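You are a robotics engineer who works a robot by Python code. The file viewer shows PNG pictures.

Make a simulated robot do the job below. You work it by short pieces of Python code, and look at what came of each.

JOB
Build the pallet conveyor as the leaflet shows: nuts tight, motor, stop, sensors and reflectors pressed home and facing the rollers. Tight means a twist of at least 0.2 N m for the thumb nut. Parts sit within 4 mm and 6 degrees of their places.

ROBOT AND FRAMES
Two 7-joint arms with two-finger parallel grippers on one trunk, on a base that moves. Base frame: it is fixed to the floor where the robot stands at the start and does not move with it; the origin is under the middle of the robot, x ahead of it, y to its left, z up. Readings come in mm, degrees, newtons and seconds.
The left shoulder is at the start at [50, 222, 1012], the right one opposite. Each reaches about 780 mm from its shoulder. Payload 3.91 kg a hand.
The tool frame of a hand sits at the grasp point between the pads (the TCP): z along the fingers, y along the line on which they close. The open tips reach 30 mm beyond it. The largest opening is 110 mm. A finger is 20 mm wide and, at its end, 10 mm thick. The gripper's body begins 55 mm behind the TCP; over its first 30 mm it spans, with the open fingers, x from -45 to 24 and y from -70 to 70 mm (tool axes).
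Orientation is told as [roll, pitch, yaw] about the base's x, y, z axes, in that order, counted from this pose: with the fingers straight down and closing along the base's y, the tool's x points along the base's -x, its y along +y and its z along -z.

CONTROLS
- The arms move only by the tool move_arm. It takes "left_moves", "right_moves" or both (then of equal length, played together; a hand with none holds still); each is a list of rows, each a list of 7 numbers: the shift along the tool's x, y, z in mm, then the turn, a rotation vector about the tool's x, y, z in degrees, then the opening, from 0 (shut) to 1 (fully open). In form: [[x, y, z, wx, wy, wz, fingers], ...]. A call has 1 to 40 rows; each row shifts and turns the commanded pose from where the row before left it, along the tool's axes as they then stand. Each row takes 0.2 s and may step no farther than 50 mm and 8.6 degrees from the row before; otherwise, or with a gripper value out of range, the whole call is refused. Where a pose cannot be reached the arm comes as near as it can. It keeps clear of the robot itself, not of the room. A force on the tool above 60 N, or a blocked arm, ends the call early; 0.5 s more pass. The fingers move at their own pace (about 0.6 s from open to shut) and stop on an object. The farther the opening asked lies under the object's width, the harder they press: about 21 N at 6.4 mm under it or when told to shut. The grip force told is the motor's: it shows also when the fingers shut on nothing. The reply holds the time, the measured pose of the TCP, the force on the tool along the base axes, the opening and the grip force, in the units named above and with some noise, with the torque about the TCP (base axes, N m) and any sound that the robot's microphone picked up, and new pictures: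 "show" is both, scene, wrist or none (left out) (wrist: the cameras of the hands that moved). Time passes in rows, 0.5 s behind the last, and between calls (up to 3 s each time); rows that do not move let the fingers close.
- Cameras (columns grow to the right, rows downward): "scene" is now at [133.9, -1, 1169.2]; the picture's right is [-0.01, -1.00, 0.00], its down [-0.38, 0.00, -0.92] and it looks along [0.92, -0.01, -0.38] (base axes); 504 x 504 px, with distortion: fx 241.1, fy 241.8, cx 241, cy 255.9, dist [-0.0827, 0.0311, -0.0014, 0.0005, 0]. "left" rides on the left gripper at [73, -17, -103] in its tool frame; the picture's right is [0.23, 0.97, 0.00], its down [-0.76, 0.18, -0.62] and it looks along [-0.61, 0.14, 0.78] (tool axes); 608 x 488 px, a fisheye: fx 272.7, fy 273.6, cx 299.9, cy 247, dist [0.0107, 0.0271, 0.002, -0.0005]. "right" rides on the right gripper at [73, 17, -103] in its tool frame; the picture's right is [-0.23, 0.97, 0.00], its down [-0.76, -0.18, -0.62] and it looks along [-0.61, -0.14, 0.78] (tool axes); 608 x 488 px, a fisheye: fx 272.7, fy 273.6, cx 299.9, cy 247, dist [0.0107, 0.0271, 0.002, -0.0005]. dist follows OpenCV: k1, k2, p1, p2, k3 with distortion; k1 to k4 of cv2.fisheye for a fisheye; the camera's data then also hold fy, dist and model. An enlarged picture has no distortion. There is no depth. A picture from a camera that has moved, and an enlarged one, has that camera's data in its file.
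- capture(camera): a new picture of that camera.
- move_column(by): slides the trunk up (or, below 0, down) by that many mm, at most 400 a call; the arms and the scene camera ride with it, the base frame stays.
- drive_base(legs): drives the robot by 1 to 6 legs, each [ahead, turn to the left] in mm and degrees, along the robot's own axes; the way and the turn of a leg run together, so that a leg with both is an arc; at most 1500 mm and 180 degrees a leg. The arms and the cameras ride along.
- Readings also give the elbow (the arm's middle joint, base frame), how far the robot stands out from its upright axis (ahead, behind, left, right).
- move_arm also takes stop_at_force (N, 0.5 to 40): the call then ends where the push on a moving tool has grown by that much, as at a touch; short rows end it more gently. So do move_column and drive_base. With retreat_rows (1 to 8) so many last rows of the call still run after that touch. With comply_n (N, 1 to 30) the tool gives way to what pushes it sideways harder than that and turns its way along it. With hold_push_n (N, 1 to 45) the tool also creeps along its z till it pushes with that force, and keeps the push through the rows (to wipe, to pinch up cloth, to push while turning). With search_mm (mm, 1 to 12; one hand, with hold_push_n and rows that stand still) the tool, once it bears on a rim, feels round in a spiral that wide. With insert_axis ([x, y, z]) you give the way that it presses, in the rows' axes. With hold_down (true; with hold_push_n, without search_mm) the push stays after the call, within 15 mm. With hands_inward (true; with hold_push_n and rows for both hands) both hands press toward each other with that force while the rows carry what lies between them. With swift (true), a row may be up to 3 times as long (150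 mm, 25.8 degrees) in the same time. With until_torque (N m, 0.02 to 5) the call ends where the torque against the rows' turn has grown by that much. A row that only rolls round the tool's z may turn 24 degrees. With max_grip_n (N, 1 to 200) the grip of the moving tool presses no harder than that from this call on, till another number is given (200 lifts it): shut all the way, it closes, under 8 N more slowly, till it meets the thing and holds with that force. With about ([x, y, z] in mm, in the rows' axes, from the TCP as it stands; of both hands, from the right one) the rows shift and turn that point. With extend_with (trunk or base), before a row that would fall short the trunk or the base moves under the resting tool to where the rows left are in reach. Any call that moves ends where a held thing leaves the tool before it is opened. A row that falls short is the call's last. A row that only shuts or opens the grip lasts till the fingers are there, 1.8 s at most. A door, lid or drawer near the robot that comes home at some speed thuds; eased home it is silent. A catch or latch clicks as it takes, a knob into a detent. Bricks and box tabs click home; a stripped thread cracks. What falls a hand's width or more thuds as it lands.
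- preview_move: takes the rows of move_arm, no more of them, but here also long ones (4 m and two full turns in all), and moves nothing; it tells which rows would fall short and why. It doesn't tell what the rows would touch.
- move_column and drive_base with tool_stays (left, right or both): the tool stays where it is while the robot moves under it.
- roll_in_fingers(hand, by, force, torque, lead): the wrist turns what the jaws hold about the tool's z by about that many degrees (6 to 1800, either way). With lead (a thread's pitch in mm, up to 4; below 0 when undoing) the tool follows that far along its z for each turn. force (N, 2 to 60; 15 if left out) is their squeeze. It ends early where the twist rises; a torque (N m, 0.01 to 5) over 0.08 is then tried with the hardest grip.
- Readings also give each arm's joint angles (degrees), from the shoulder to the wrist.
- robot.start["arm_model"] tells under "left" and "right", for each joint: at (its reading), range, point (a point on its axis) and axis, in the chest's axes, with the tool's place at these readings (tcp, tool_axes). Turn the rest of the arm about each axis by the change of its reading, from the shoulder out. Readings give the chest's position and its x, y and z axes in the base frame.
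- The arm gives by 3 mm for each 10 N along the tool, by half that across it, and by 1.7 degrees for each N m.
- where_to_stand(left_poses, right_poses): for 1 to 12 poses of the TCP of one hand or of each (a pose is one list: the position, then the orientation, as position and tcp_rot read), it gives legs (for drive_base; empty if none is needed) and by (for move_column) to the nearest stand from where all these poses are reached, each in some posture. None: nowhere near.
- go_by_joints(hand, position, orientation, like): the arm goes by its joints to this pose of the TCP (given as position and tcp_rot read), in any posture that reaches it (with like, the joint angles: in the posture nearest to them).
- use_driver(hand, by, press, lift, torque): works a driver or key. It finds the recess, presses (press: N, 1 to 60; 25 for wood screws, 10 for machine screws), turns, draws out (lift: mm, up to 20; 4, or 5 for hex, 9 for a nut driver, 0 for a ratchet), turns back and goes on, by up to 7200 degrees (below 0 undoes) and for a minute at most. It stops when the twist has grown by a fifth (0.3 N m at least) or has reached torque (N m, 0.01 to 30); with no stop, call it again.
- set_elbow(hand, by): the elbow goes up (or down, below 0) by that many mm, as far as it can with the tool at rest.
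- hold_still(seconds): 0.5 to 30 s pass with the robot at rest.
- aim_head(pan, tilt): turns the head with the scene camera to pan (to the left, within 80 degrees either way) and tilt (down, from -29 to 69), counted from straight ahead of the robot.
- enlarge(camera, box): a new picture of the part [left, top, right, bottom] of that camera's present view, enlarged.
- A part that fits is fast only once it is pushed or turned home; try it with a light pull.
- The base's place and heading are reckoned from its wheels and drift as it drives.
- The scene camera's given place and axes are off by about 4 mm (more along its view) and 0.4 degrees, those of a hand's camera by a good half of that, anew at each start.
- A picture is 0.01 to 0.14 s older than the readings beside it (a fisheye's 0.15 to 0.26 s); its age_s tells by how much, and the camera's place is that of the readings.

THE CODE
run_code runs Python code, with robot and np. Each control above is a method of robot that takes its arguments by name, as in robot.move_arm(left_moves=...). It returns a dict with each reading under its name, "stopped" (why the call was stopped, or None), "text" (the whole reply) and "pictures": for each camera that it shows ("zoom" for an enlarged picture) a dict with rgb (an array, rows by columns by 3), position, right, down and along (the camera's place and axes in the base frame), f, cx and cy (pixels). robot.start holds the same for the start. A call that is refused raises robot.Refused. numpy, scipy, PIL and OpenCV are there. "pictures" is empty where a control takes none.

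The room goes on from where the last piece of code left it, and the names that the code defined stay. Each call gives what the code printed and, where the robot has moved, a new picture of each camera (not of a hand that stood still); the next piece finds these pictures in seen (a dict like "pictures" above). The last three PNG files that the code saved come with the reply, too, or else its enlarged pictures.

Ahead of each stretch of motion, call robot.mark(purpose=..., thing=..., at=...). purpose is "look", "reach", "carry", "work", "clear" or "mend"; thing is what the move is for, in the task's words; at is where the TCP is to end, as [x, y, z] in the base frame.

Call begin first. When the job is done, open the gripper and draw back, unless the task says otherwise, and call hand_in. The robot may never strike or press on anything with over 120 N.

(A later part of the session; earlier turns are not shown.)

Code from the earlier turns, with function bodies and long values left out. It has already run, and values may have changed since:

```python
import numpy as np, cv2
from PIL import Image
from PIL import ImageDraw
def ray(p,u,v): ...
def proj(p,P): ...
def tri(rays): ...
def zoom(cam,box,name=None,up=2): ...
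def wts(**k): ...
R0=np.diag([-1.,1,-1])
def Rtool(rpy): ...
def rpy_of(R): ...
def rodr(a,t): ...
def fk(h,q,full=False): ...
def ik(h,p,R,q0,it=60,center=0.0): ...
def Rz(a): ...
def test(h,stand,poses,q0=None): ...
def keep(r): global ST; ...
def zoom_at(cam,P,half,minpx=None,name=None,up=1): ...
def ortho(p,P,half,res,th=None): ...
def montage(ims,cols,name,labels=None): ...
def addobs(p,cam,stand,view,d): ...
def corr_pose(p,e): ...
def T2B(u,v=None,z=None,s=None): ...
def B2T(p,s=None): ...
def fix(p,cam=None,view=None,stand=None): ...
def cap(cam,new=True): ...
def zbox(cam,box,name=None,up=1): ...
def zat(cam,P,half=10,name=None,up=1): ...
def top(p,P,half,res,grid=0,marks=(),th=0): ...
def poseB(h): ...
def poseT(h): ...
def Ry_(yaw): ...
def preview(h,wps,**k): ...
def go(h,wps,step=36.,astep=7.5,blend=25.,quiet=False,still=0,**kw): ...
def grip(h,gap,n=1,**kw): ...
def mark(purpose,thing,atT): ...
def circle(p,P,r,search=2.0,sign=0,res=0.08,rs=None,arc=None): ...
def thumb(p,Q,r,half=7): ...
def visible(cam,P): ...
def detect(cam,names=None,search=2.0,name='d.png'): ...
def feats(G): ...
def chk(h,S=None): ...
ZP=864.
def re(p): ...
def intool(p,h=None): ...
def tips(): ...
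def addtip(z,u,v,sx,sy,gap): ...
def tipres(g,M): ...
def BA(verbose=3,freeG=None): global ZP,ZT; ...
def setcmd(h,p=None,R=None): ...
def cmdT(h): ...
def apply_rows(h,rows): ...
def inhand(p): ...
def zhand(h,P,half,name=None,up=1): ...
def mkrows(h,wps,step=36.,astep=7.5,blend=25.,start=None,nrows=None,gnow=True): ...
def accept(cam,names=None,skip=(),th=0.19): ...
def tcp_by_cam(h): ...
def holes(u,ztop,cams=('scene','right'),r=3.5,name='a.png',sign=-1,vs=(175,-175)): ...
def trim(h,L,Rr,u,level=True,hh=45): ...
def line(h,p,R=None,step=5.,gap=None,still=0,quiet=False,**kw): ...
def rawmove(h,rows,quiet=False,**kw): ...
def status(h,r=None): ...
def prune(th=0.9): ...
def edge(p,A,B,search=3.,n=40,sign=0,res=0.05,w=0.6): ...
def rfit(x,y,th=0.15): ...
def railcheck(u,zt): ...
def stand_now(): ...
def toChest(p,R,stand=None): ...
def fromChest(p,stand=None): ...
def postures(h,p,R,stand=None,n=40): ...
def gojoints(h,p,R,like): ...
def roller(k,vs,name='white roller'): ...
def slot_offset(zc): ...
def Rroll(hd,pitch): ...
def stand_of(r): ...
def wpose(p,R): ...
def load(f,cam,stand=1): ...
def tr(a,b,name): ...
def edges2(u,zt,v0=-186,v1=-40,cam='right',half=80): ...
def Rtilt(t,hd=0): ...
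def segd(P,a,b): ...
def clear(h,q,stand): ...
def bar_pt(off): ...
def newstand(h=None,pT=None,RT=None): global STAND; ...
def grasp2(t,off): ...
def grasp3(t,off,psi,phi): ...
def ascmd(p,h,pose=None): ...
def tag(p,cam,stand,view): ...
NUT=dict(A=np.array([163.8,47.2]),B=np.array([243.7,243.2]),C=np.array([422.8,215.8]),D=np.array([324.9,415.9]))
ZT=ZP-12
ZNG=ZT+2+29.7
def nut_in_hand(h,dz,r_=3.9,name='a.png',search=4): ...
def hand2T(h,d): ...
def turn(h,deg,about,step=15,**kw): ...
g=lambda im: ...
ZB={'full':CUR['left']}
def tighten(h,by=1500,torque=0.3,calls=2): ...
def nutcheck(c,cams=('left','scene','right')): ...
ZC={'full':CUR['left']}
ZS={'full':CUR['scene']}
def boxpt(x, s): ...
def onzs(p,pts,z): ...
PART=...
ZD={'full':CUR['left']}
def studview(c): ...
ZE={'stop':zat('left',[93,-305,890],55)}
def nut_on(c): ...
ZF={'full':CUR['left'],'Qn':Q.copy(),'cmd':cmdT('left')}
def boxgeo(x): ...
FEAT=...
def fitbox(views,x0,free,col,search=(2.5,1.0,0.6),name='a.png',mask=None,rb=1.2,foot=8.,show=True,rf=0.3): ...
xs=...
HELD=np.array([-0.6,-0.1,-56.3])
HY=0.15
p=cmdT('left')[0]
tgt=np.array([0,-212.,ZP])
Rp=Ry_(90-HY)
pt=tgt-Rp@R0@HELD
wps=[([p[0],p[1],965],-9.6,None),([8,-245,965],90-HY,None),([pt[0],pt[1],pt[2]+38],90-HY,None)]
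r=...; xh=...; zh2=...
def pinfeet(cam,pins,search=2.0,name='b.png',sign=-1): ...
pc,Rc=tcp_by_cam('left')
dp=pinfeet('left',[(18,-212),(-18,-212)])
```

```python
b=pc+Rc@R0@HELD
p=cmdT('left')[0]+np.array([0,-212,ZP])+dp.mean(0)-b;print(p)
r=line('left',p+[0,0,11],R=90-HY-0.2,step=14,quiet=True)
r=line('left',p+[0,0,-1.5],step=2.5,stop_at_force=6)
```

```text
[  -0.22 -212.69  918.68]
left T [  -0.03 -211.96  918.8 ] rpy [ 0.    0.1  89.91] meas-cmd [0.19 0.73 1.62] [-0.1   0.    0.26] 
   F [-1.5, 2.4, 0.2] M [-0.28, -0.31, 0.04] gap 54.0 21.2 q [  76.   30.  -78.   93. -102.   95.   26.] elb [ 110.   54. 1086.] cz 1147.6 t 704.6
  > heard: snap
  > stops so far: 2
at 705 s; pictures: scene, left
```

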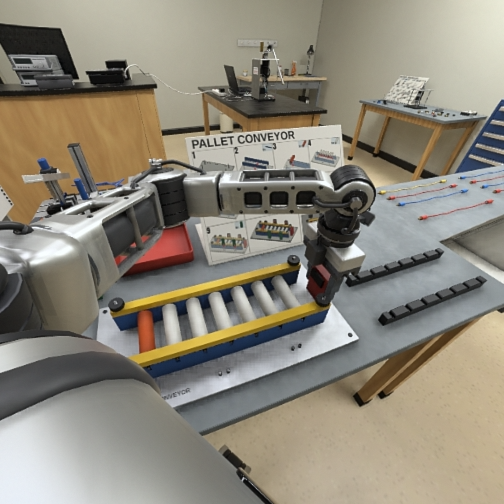

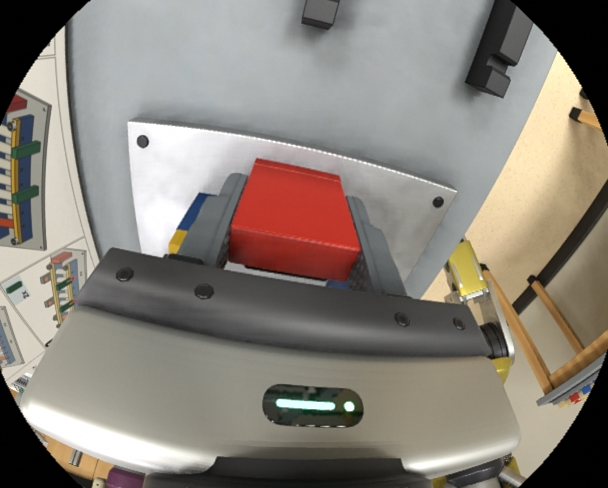

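```python
mark('work','stop',p)
p1=cmdT('left')[0]
r=line('left',p1+[0,0,-4.5],step=1.5,still=2,stop_at_force=12)
print(ST.get('left_mean force'))
p2=cmdT('left')[0]
r=line('left',p1+[0,0,2.0],step=3,still=3)
print(ST.get('left_mean force'))
cap('left');cap('scene');detect('left',names=('sFR','sBR'),search=3)
zl=zat('left',[0,-222,865],34);zs=zat('scene',[0,-212,895],50)
montage([zl['rgb'],zs['rgb']],2,'a.png')
```

```text
left T [  -0.28 -211.61  918.8 ] rpy [ 0.    0.2  89.91] meas-cmd [-0.06  1.08  6.12] [-0.2   0.    0.26] 
   F [0.1, 2.5, 10.0] M [0.12, 0.01, -0.04] gap 54.0 20.8 q [  76.   30.  -78.   93. -102.   95.   26.] elb [ 110.   54. 1086.] cz 1147.4 t 705.8
  > stops so far: 2
[-0.15, 1.98, 9.66]
left T [  -0.28 -211.61  918.8 ] rpy [ 0.    0.2  89.91] meas-cmd [-0.06  1.08 -0.38] [-0.2   0.    0.26] 
   F [-1.1, -0.5, -3.7] M [-0.04, -0.03, 0.01] gap 54.0 20.6 q [  76.   31.  -78.   93. -102.   95.   26.] elb [ 110.   54. 1086.] cz 1147.7 t 707.1
  > stops so far: 2
[-0.67, -0.52, -2.71]
at 707 s; pictures: scene, d.png, a.png
```

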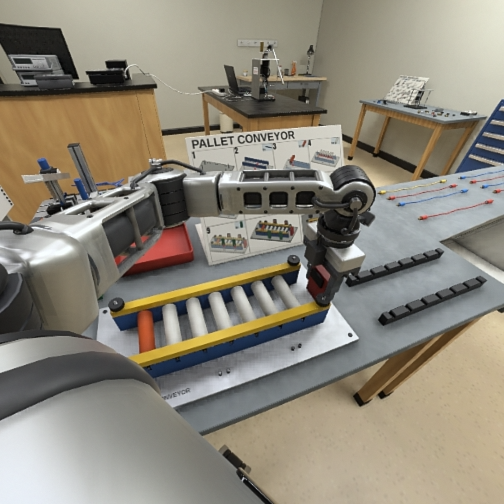

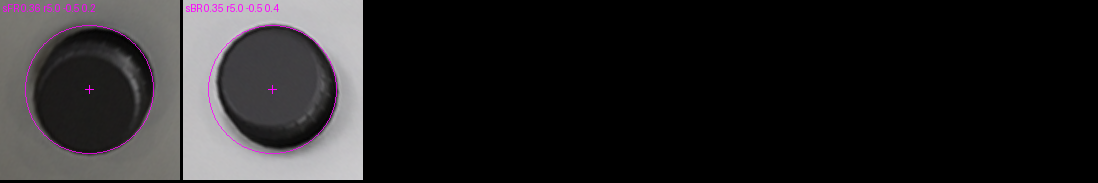

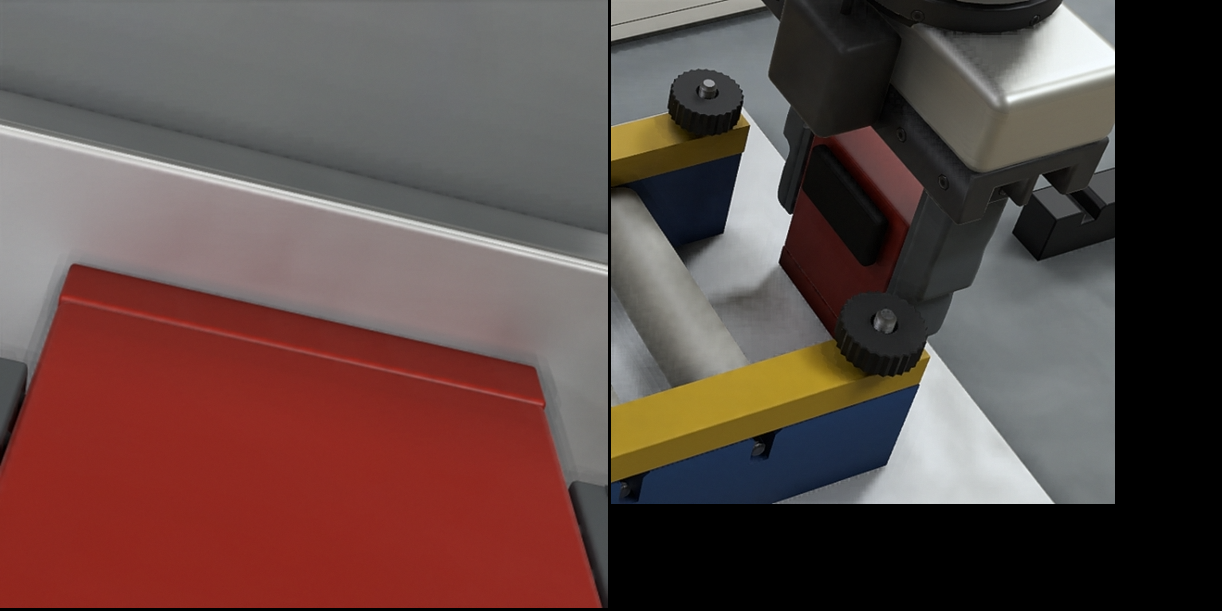

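```python
def shiftview(p,d):
    q=dict(p);q['position']=p['position']+d;return q
# views without plate features: tie them to the nut that lay beneath them
def tied(z,Qn,nut,cmd):
    p=ascmd(z,'left',cmd);seen_=cmd[0]+cmd[1]@R0@Qn;d=np.r_[nut,ZT+14]-seen_;return shiftview(p,d)
mF=tied(ZF['motor'],ZF['Qn'],NUT['D'],ZF['cmd']);mC=re(ZC['motor']);mS=re(ZS['motor']);mD=re(ZD['motor'])
def drawmotor(views,x,name='a.png'):
    cu,cv,hd,d,w,h1,d2,w2,h2,za,r,l0,l1,rs,ls=x;Rm=Rz(hd);o=np.array([cu,cv,ZT]);ims=[]
    for v in views:
        I=Image.fromarray((255*(v['rgb']/255.)**0.55).astype(np.uint8));dr=ImageDraw.Draw(I)
        def L(P,c): dr.line([tuple(p) for p in proj(v,o+np.array(P)@Rm.T)],fill=c)
        for (dd,ww,zz,c) in((d,w,0,'cyan'),(d,w,h1,'cyan'),(d2,w2,h2,'yellow')):
            L([[a*dd/2,b*ww/2,zz] for a,b in((1,1),(1,-1),(-1,-1),(-1,1),(1,1))],c)
        a=np.linspace(0,2*np.pi,50)
        for (xx,rr,c) in((l0,r,'magenta'),(l1,r,'magenta'),(l1,rs,'lime'),(ls,rs,'lime')): L(np.c_[np.full(50,xx),rr*np.cos(a),za+rr*np.sin(a)],c)
        ims.append(np.array(I))
    montage(ims,2,name)
# shaft-end centre and back-face centre
print(tri([ray(mF,248,212),ray(mD,853-611,181)]),tri([ray(mC,1037-611,358),ray(mS,788-507,265)]))
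xm=fitbox([mF,mC,mS,mD],[357,322.3,ZT,35.3,34,47,8,0,0],[0,1,3,4,5],'dark',search=(2,1,.6),rb=.3,foot=100,mask=lambda vi,s,P:s[2]<0.01,show=False)
drawmotor([mF,mC,mS,mD],[xm[0],xm[1],xm[3],xm[4],xm[5],8,32,45,15,35,18,-17,17,8,23])
```

```text
(array([377.92, 334.57, 883.3 ]), [0.16, 0.16]) (array([344.96, 312.81, 880.61]), [0.17, 0.17])
box [357.08 321.57 849.15  35.16  33.19  45.59   8.     0.     0.  ] n 152 inl 102 med 0.08
at 707 s; pictures: a.png
```

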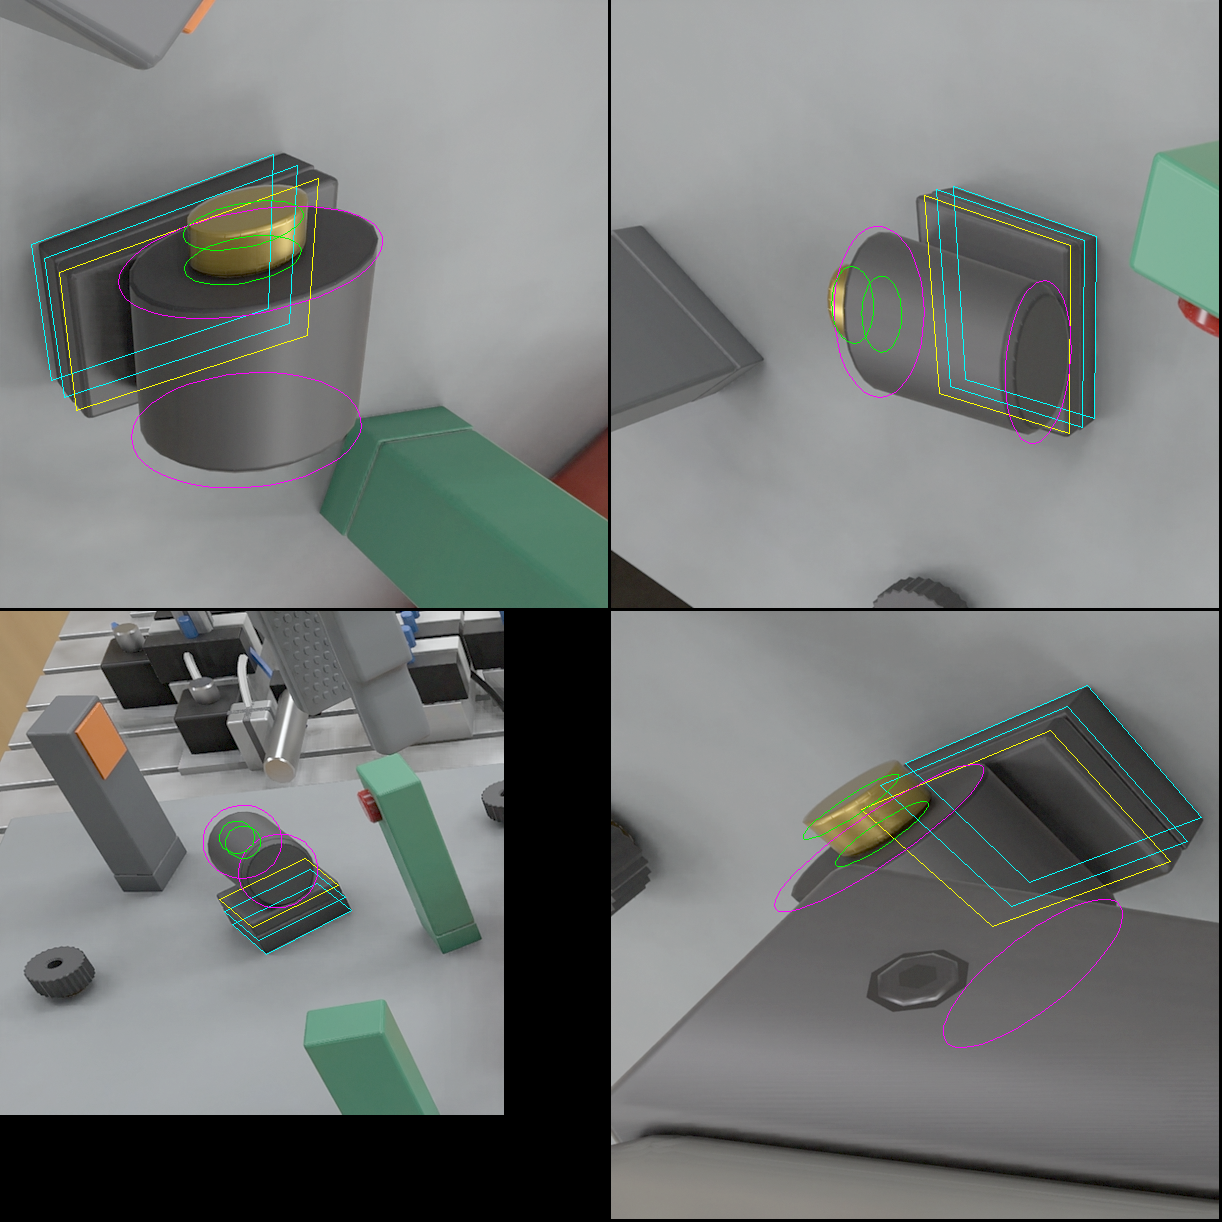

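```python
PART['motor']=dict(c=xm[:2].copy(),hd=xm[3],d=34,w=46,h=16)
p=cmdT('left')[0];c=PART['motor']['c'];yaw=PART['motor']['hd']
mark('clear','stop',[p[0],p[1],1005])
r=line('left',p+[0,0,-2],gap=66,quiet=True)
wps=[([p[0],p[1],1010],89.7,66),([150,100,1015],65,66),([c[0],c[1],1010],yaw,66),([c[0],c[1],886],yaw,66)]
r=preview('left',wps,blend=35)
if 'every row' in r['text']:
    rows,path=mkrows('left',wps,36.,7.5,35.)
    k=3
    r=rawmove('left',rows[:k],True) if False else None
    mark('reach','motor',[c[0],c[1],ZNG])
    r=go('left',wps,blend=35,still=3)
    cap('left');zh=zhand('left',[0,0,-20],40)
    xh=fitbox([zh],[0,0,ZT-886,0,34,46,16,0,0],[0,1,3],'dark',search=(3,1.5,.6),rb=1.2)
```

```text
27 rows: every row is in reach
left T [354.19 323.46 885.6 ] rpy [ 0.    0.   35.31] meas-cmd [-2.89  1.89 -0.4 ] [ 0.   -0.    0.14] 
   F [0.5, 0.7, 0.4] M [0.0, -0.03, 0.01] gap 65.8 0.1 q [  65.   99.  -87.   62.  -76.   73. -129.] elb [  84.  383. 1157.] cz 1143.4 t 714.0
  > stops so far: 2
box [  0.97  -2.03 -36.85  -0.23  34.    46.    16.     0.     0.  ] n 67 inl 44 med 0.078
at 714 s; pictures: scene, left, a.png
```

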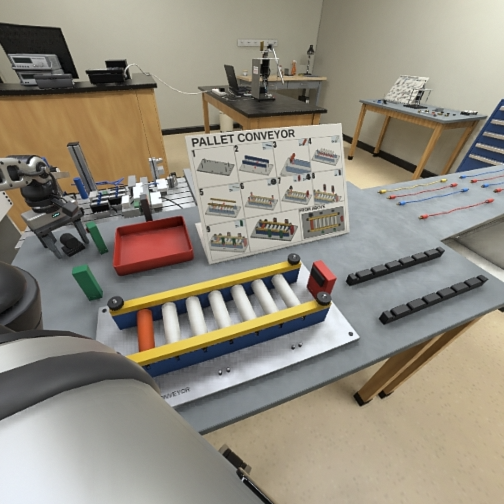

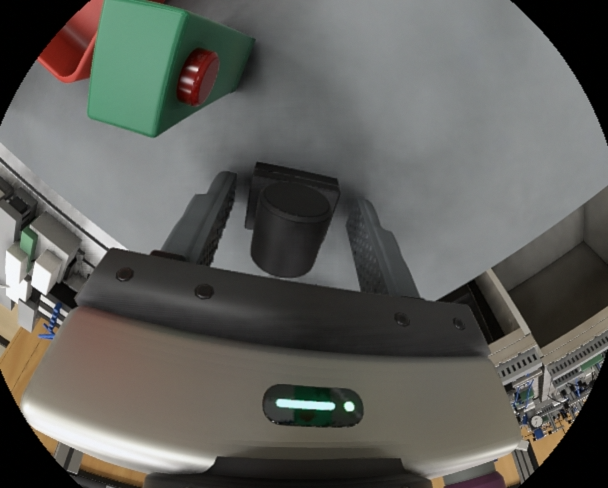

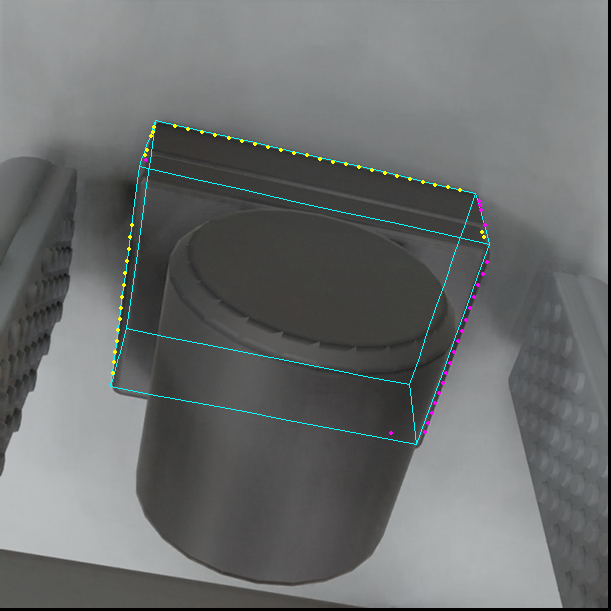

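```python
def enh(im,lo=10,hi=130): return (255*np.clip((im.astype(float)-lo)/(hi-lo),0,1)**0.7).astype(np.uint8)
zh=zhand('left',[-5,-2,-25],32)
for fr in ([0,1,3,5],[0,1,3,5,6],[0,1,2,3,6],[0,1,3,4,5,6]):
    x_=fitbox([zh],[1,-2,ZT-886,0,34,46,17,0,0],fr,'dark',search=(2,1.2,.6),rb=1.2,show=False)
Image.fromarray(cv2.resize(enh(zh['rgb']),None,fx=1.8,fy=1.8,interpolation=cv2.INTER_CUBIC)).save('b.png')
ZG={'green2':zat('left',[328,244,915],35),'cmd':cmdT('left')}
```

```text
box [  1.    -1.75 -36.85  -0.17  34.    46.57  17.     0.     0.  ] n 71 inl 60 med 0.026
box [  0.98  -1.86 -36.85  -0.11  34.    46.2   18.12   0.     0.  ] n 73 inl 70 med 0.013
box [  0.71  -1.91 -36.18  -0.14  34.    46.    17.91   0.     0.  ] n 69 inl 66 med 0.015
box [  0.94  -1.86 -36.85  -0.11  33.93  46.17  18.19   0.     0.  ] n 72 inl 68 med 0.012
at 714 s; pictures: b.png
```

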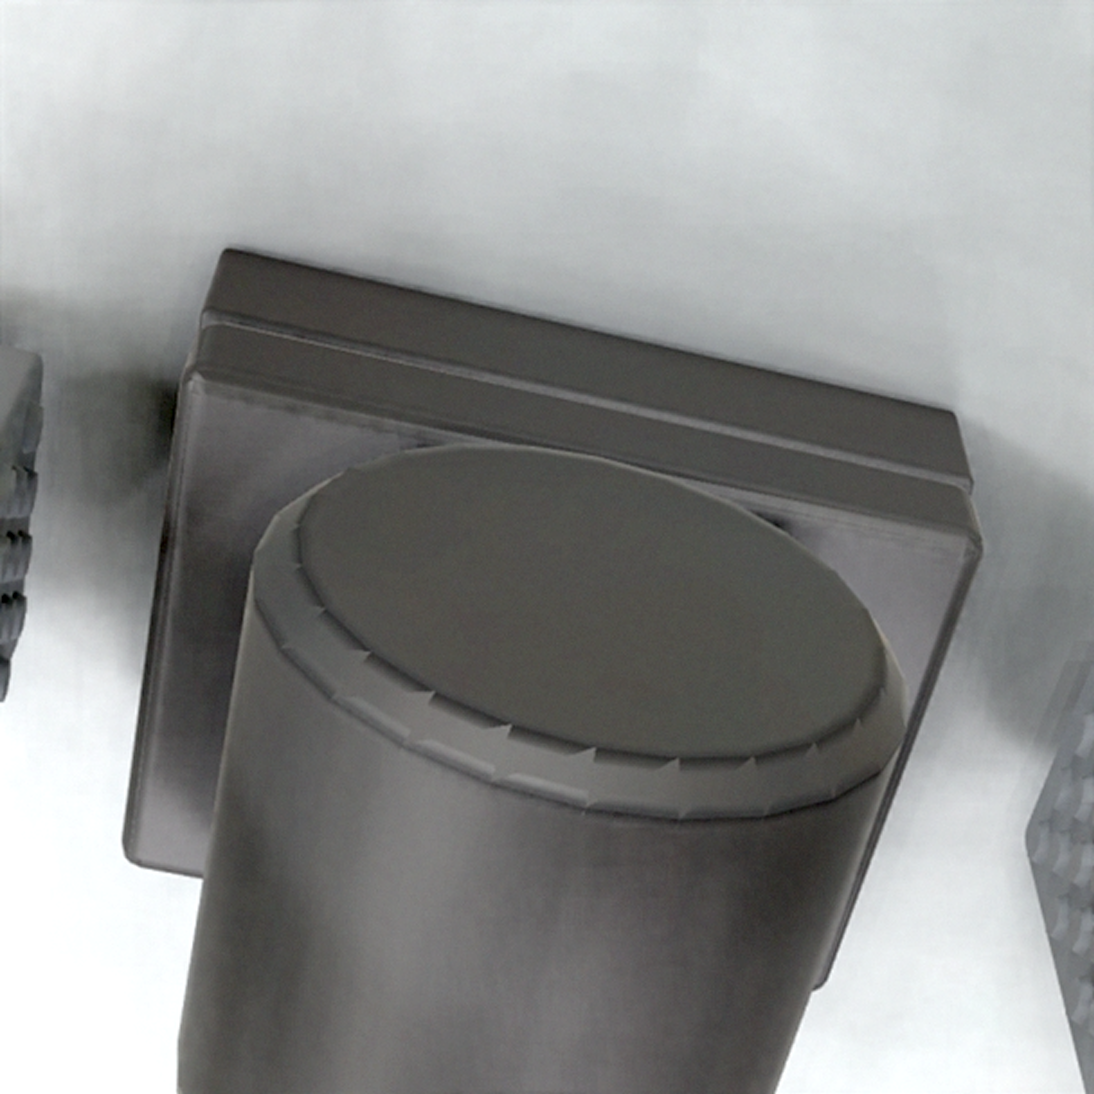

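```python
p=cmdT('left')[0]+hand2T('left',[0.75,-1.9,-4.0])
r=line('left',p,gap=54,quiet=True,still=1)
r=grip('left',0,n=2)
cap('left');zh=zhand('left',[-3,0,-21],34)
xh=fitbox([zh],[0,0,-32.3,0,34,46,18,0,0],[0,1,2,3],'dark',search=(2,1.2,.6),rb=1.2)
```

```text
left T [358.21 321.99 881.4 ] rpy [ 0.    0.   35.31] meas-cmd [-0.58  1.55 -0.6 ] [ 0.   -0.    0.14] 
   F [0.0, 0.1, 0.3] M [-0.05, 0.01, -0.02] gap 45.9 21.0 q [  65.   98.  -88.   60.  -76.   72. -129.] elb [  87.  377. 1150.] cz 1143.4 t 715.3
  > stops so far: 2
box [ -0.78  -0.12 -32.29  -0.08  34.    46.    18.     0.     0.  ] n 75 inl 56 med 0.029
at 715 s; pictures: scene, left, a.png
```

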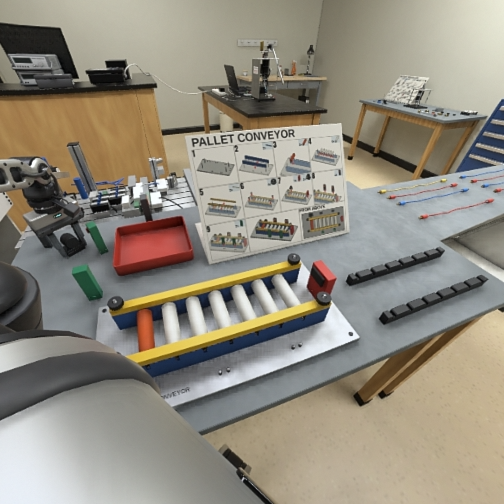

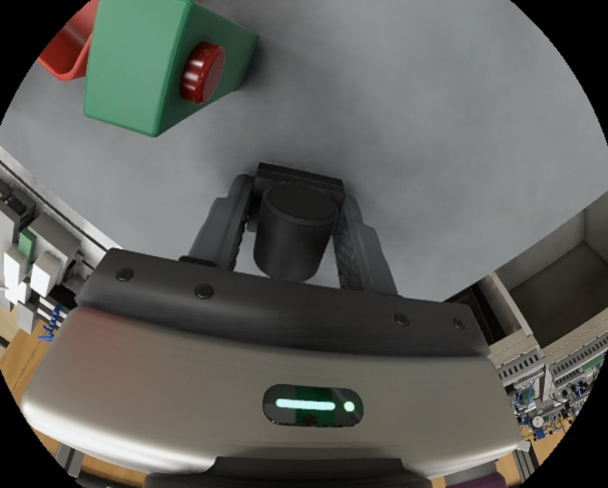

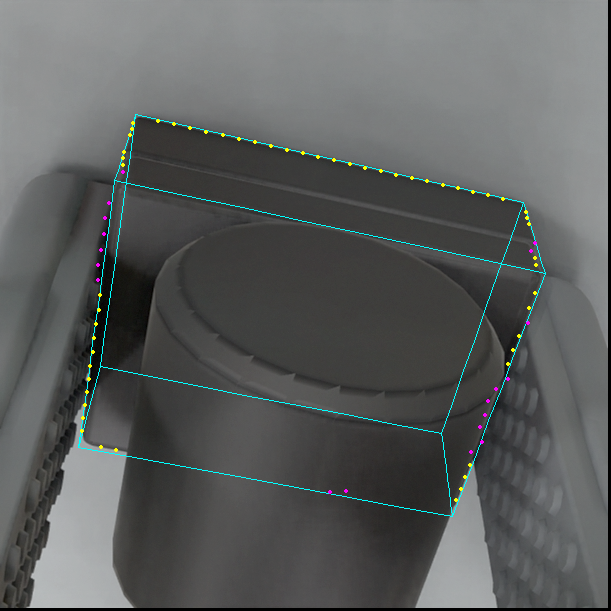

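```python
HELD=xh[:3].copy();HY=xh[3]
p=cmdT('left')[0]
tgt=np.array([92,135.,ZP]);Rp=Ry_(180-HY);pt=tgt-Rp@R0@HELD;print(pt)
wps=[([p[0],p[1],1000],35.2,None),([pt[0]+4,pt[1],1000],180-HY,None),([pt[0],pt[1],pt[2]+48],180-HY,None)]
r=preview('left',wps,blend=22)
mark('carry','motor',pt)
if 'every row' in r['text']:
    r=go('left',wps,blend=22,still=3)
    cap('left');detect('left',search=3)
    zh2=zhand('left',[-3,0,-21],34)
    xh=fitbox([zh2],[*HELD,0,34,46,18,0,0],[0,1,2,3],'dark',search=(2,1,.6),rb=1.2)
    dp=pinfeet('left',[(92,151),(92,119)],search=3)
```

```text
[ 91.22 134.87 893.44]
27 rows: every row is in reach
left T [ 90.78 136.14 943.  ] rpy [   0.2    -0.2  -179.89] meas-cmd [-0.44  1.27  1.56] [-0.2   0.2   0.02] 
   F [-0.9, 0.3, -1.6] M [-0.01, 0.01, 0.01] gap 46.0 21.0 q [ 63. 111. -71. 139. -89.  78.  85.] elb [  45.  416. 1190.] cz 1143.3 t 721.4
  > stops so far: 2
box [ -0.93  -0.11 -31.95  -0.08  34.    46.    18.     0.     0.  ] n 74 inl 56 med 0.022
pin (92, 151) [-0.39  0.25  0.  ] 0.37
pin (92, 119) [-0.33  0.28  0.  ] 0.38
at 721 s; pictures: scene, left, d.png, a.png, b.png
```

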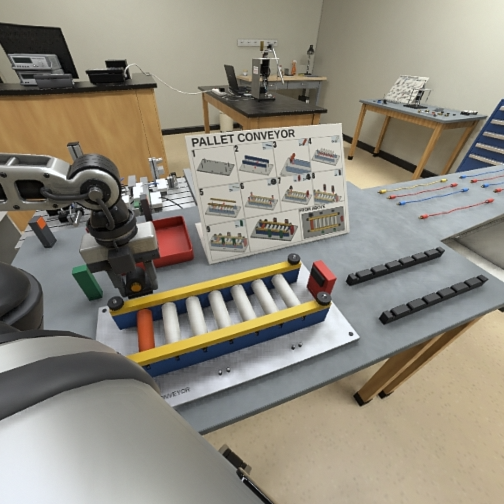

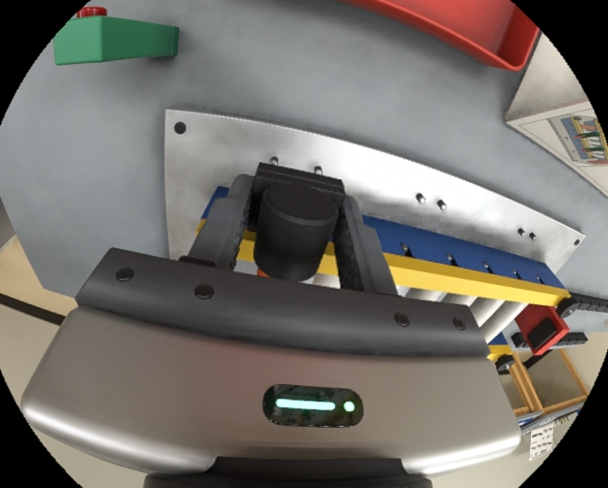

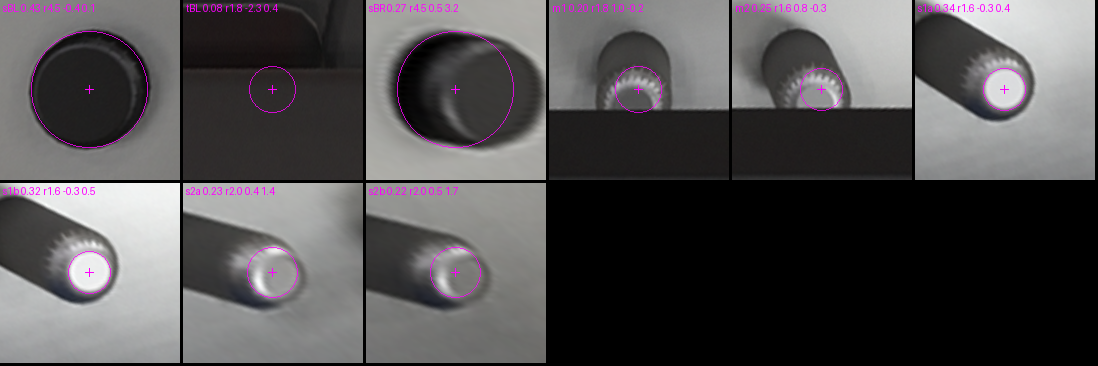

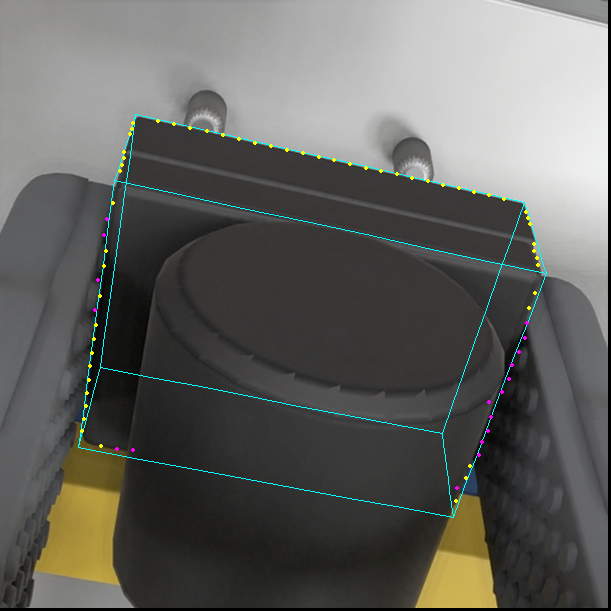

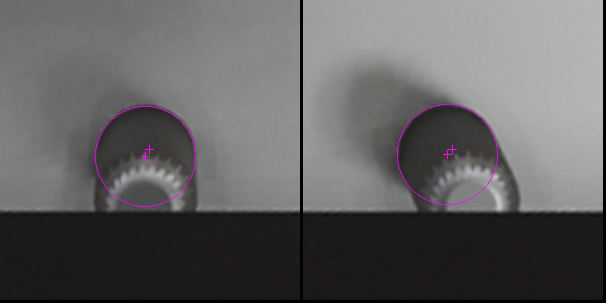

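```python
accept('left',names=('sBL','s1a','s1b','s2a','s2b'));BA(1);pc,Rc=tcp_by_cam('left')
dp=pinfeet('left',[(92,151),(92,119)],search=2)
HELD=np.array([-0.85,-0.11,-32.15]);b=pc+Rc@R0@HELD;print('motor bottom',b,rpy_of(Rc)[2]+xh[3])
ZG['green1']=zat('left',[164,248,895],50)
Image.fromarray(ZG['green1']['rgb']).save('a.png')
```

```text
{'H': 77.03, 'hp': 7.75, 'tw': 9.74, 'pb': 1.0, 'tz': 29.72} ZP 861.15 0.48 stand 6 [690.62 -37.45   9.31] [0.38 0.38 0.06]
l113 [ 0.03 -0.   -0.44 -0.01  0.02  0.09] [0.07 0.19 0.22 0.23 0.26]
TCP by camera [ 90.02 135.63 940.7 ] [   0.26   -0.22 -179.91] cmd [ 91.34 134.87 941.44]
pin (92, 151) [-0.08  0.11  0.  ] 0.37
pin (92, 119) [-0.08  0.08  0.  ] 0.39
motor bottom [ 90.74 135.59 908.55] -179.98559321631396
at 721 s; pictures: b.png, a.png
```

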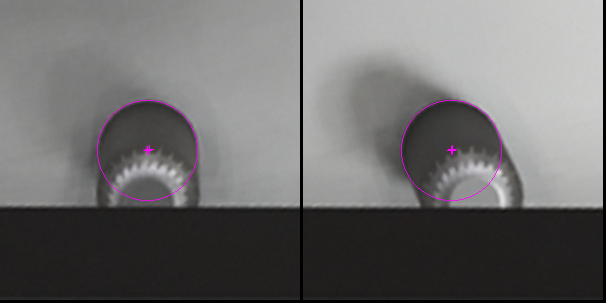

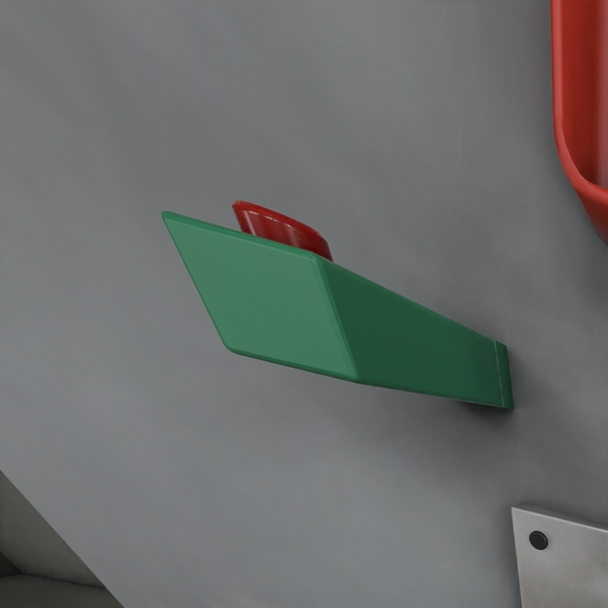

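```python
p=cmdT('left')[0]+np.array([92,135,ZP])+dp.mean(0)-b;print(p)
r=line('left',p+[0,0,30],step=18,quiet=True)
r=line('left',p+[0,0,11],step=10,quiet=True)
r=line('left',p+[0,0,-1.5],step=2.5,stop_at_force=6)
```

```text
[ 92.51 134.37 894.03]
left T [ 92.23 135.   893.2 ] rpy [   0.2    -0.2  -179.91] meas-cmd [-0.28  0.64  0.67] [-0.2   0.2   0.02] 
   F [-1.3, -0.8, 3.1] M [0.11, 0.09, -0.03] gap 46.0 20.9 q [ 58. 108. -78. 137. -98.  70.  87.] elb [  59.  405. 1185.] cz 1143.5 t 724.3
  > heard: snap
  > stops so far: 2
at 724 s; pictures: scene, left
```

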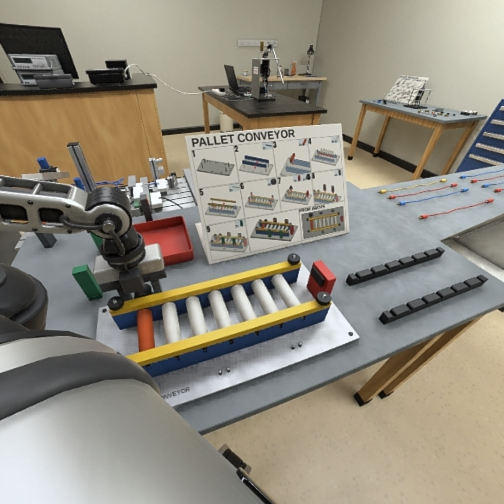

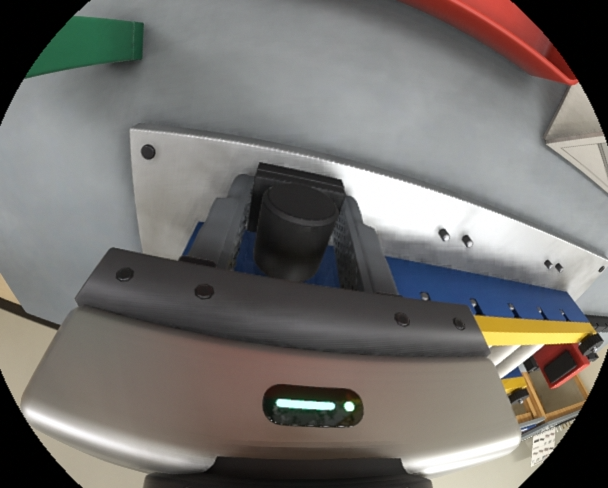

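```python
def press_try(thing,down=3.5,up=3.2):
    p1=cmdT('left')[0];mark('work',thing,p1)
    r=line('left',p1+[0,0,-down],step=1.8,still=2,stop_at_force=12);z1=poseT('left')[0][2];f1=ST.get('left_mean force')
    r=line('left',p1+[0,0,up],step=4,still=3);z2=poseT('left')[0][2];f2=ST.get('left_mean force')
    print('pushed',f1,z1,'pulled',f2,z2);return p1
p1=press_try('motor')
cap('left');zh2=zhand('left',[-3,0,-21],34)
xh=fitbox([zh2],[*HELD,0,34,46,18,0,0],[0,1,2,3],'dark',search=(2,1,.6),rb=1.2)
```

```text
left T [ 92.22 134.91 893.2 ] rpy [   0.1    -0.2  -179.91] meas-cmd [-0.3   0.54  4.17] [-0.1   0.2   0.02] 
   F [-2.9, 1.3, 11.4] M [0.01, 0.06, 0.01] gap 46.0 20.8 q [ 58. 108. -78. 137. -98.  70.  87.] elb [  59.  404. 1186.] cz 1143.2 t 725.3
  > stops so far: 2
left T [ 92.23 135.   893.2 ] rpy [   0.1    -0.2  -179.81] meas-cmd [-0.28  0.64 -2.53] [-0.1   0.2   0.12] 
   F [-2.9, 0.2, -6.3] M [0.0, -0.05, 0.01] gap 46.0 20.9 q [ 58. 108. -78. 137. -98.  70.  87.] elb [  62.  404. 1183.] cz 1142.4 t 726.4
  > stops so far: 2
pushed [-2.2, 1.56, 12.15] 893.2000000000003 pulled [-2.31, -0.16, -5.86] 893.2000000000003
box [ -0.87  -0.05 -32.12   0.01  34.    46.    18.     0.     0.  ] n 71 inl 62 med 0.025
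at 726 s; pictures: scene, a.png
```

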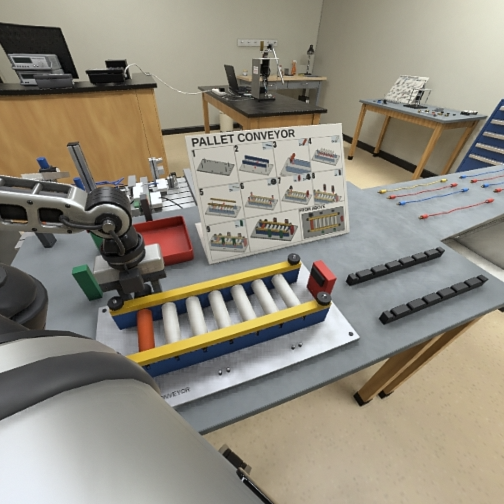

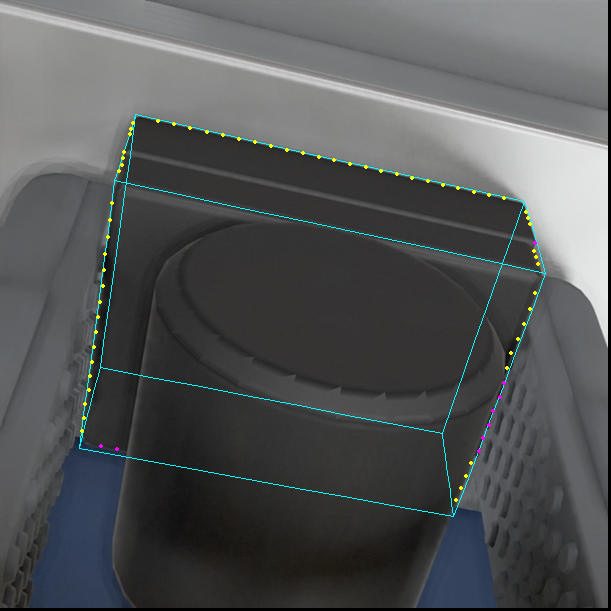

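```python
FEAT['dark2']=lambda im:-np.log(im[...,2]+10)
x1=fitbox([re(ZC['sensor1']),re(ZS['sensor1']),re(ZD['sensor1'])],[410.7,394.2,ZT,-101.3,20,34,85,0,0],[0,1,3,4,5,6],'dark',search=(2,1.2,.6),name='a.png')
x2=fitbox([re(ZD['sensor2']),re(ZS['sensor2'])],[431.5,112,ZT,-90,20,34,85,0,0],[0,1,3],'dark',search=(4,2,1.2,.6),name='b.png')
xg1=fitbox([re(ZG['green1']),re(ZS['green1']),re(ZB['s_green1']),re(ZC['green1'])],[164.1,247.9,ZT,2.3,19.5,28,85,0,0],[0,1,3,4,5,6],'green',search=(2,1.2,.6),name='c.png')
xg2=fitbox([re(ZC['green2']),re(ZS['green2']),re(ZB['green2'])],[328.3,244,ZT,113.3,19.5,28,85,0,0],[0,1,3,4,5,6],'green',search=(2,1.2,.6),show=False)
```

```text
box [ 410.94  394.16  849.15 -101.2    19.56   33.76   85.97    0.      0.  ] n 334 inl 299 med 0.069
box [432.89 111.31 849.15 -90.85  20.    34.    85.     0.     0.  ] n 221 inl 97 med 0.29
box [163.99 247.61 849.15   2.14  19.49  27.6   85.99   0.     0.  ] n 433 inl 394 med 0.053
box [328.65 244.24 849.15 113.87  19.48  27.75  86.15   0.     0.  ] n 368 inl 272 med 0.068
at 726 s; pictures: a.png, b.png, c.png
```

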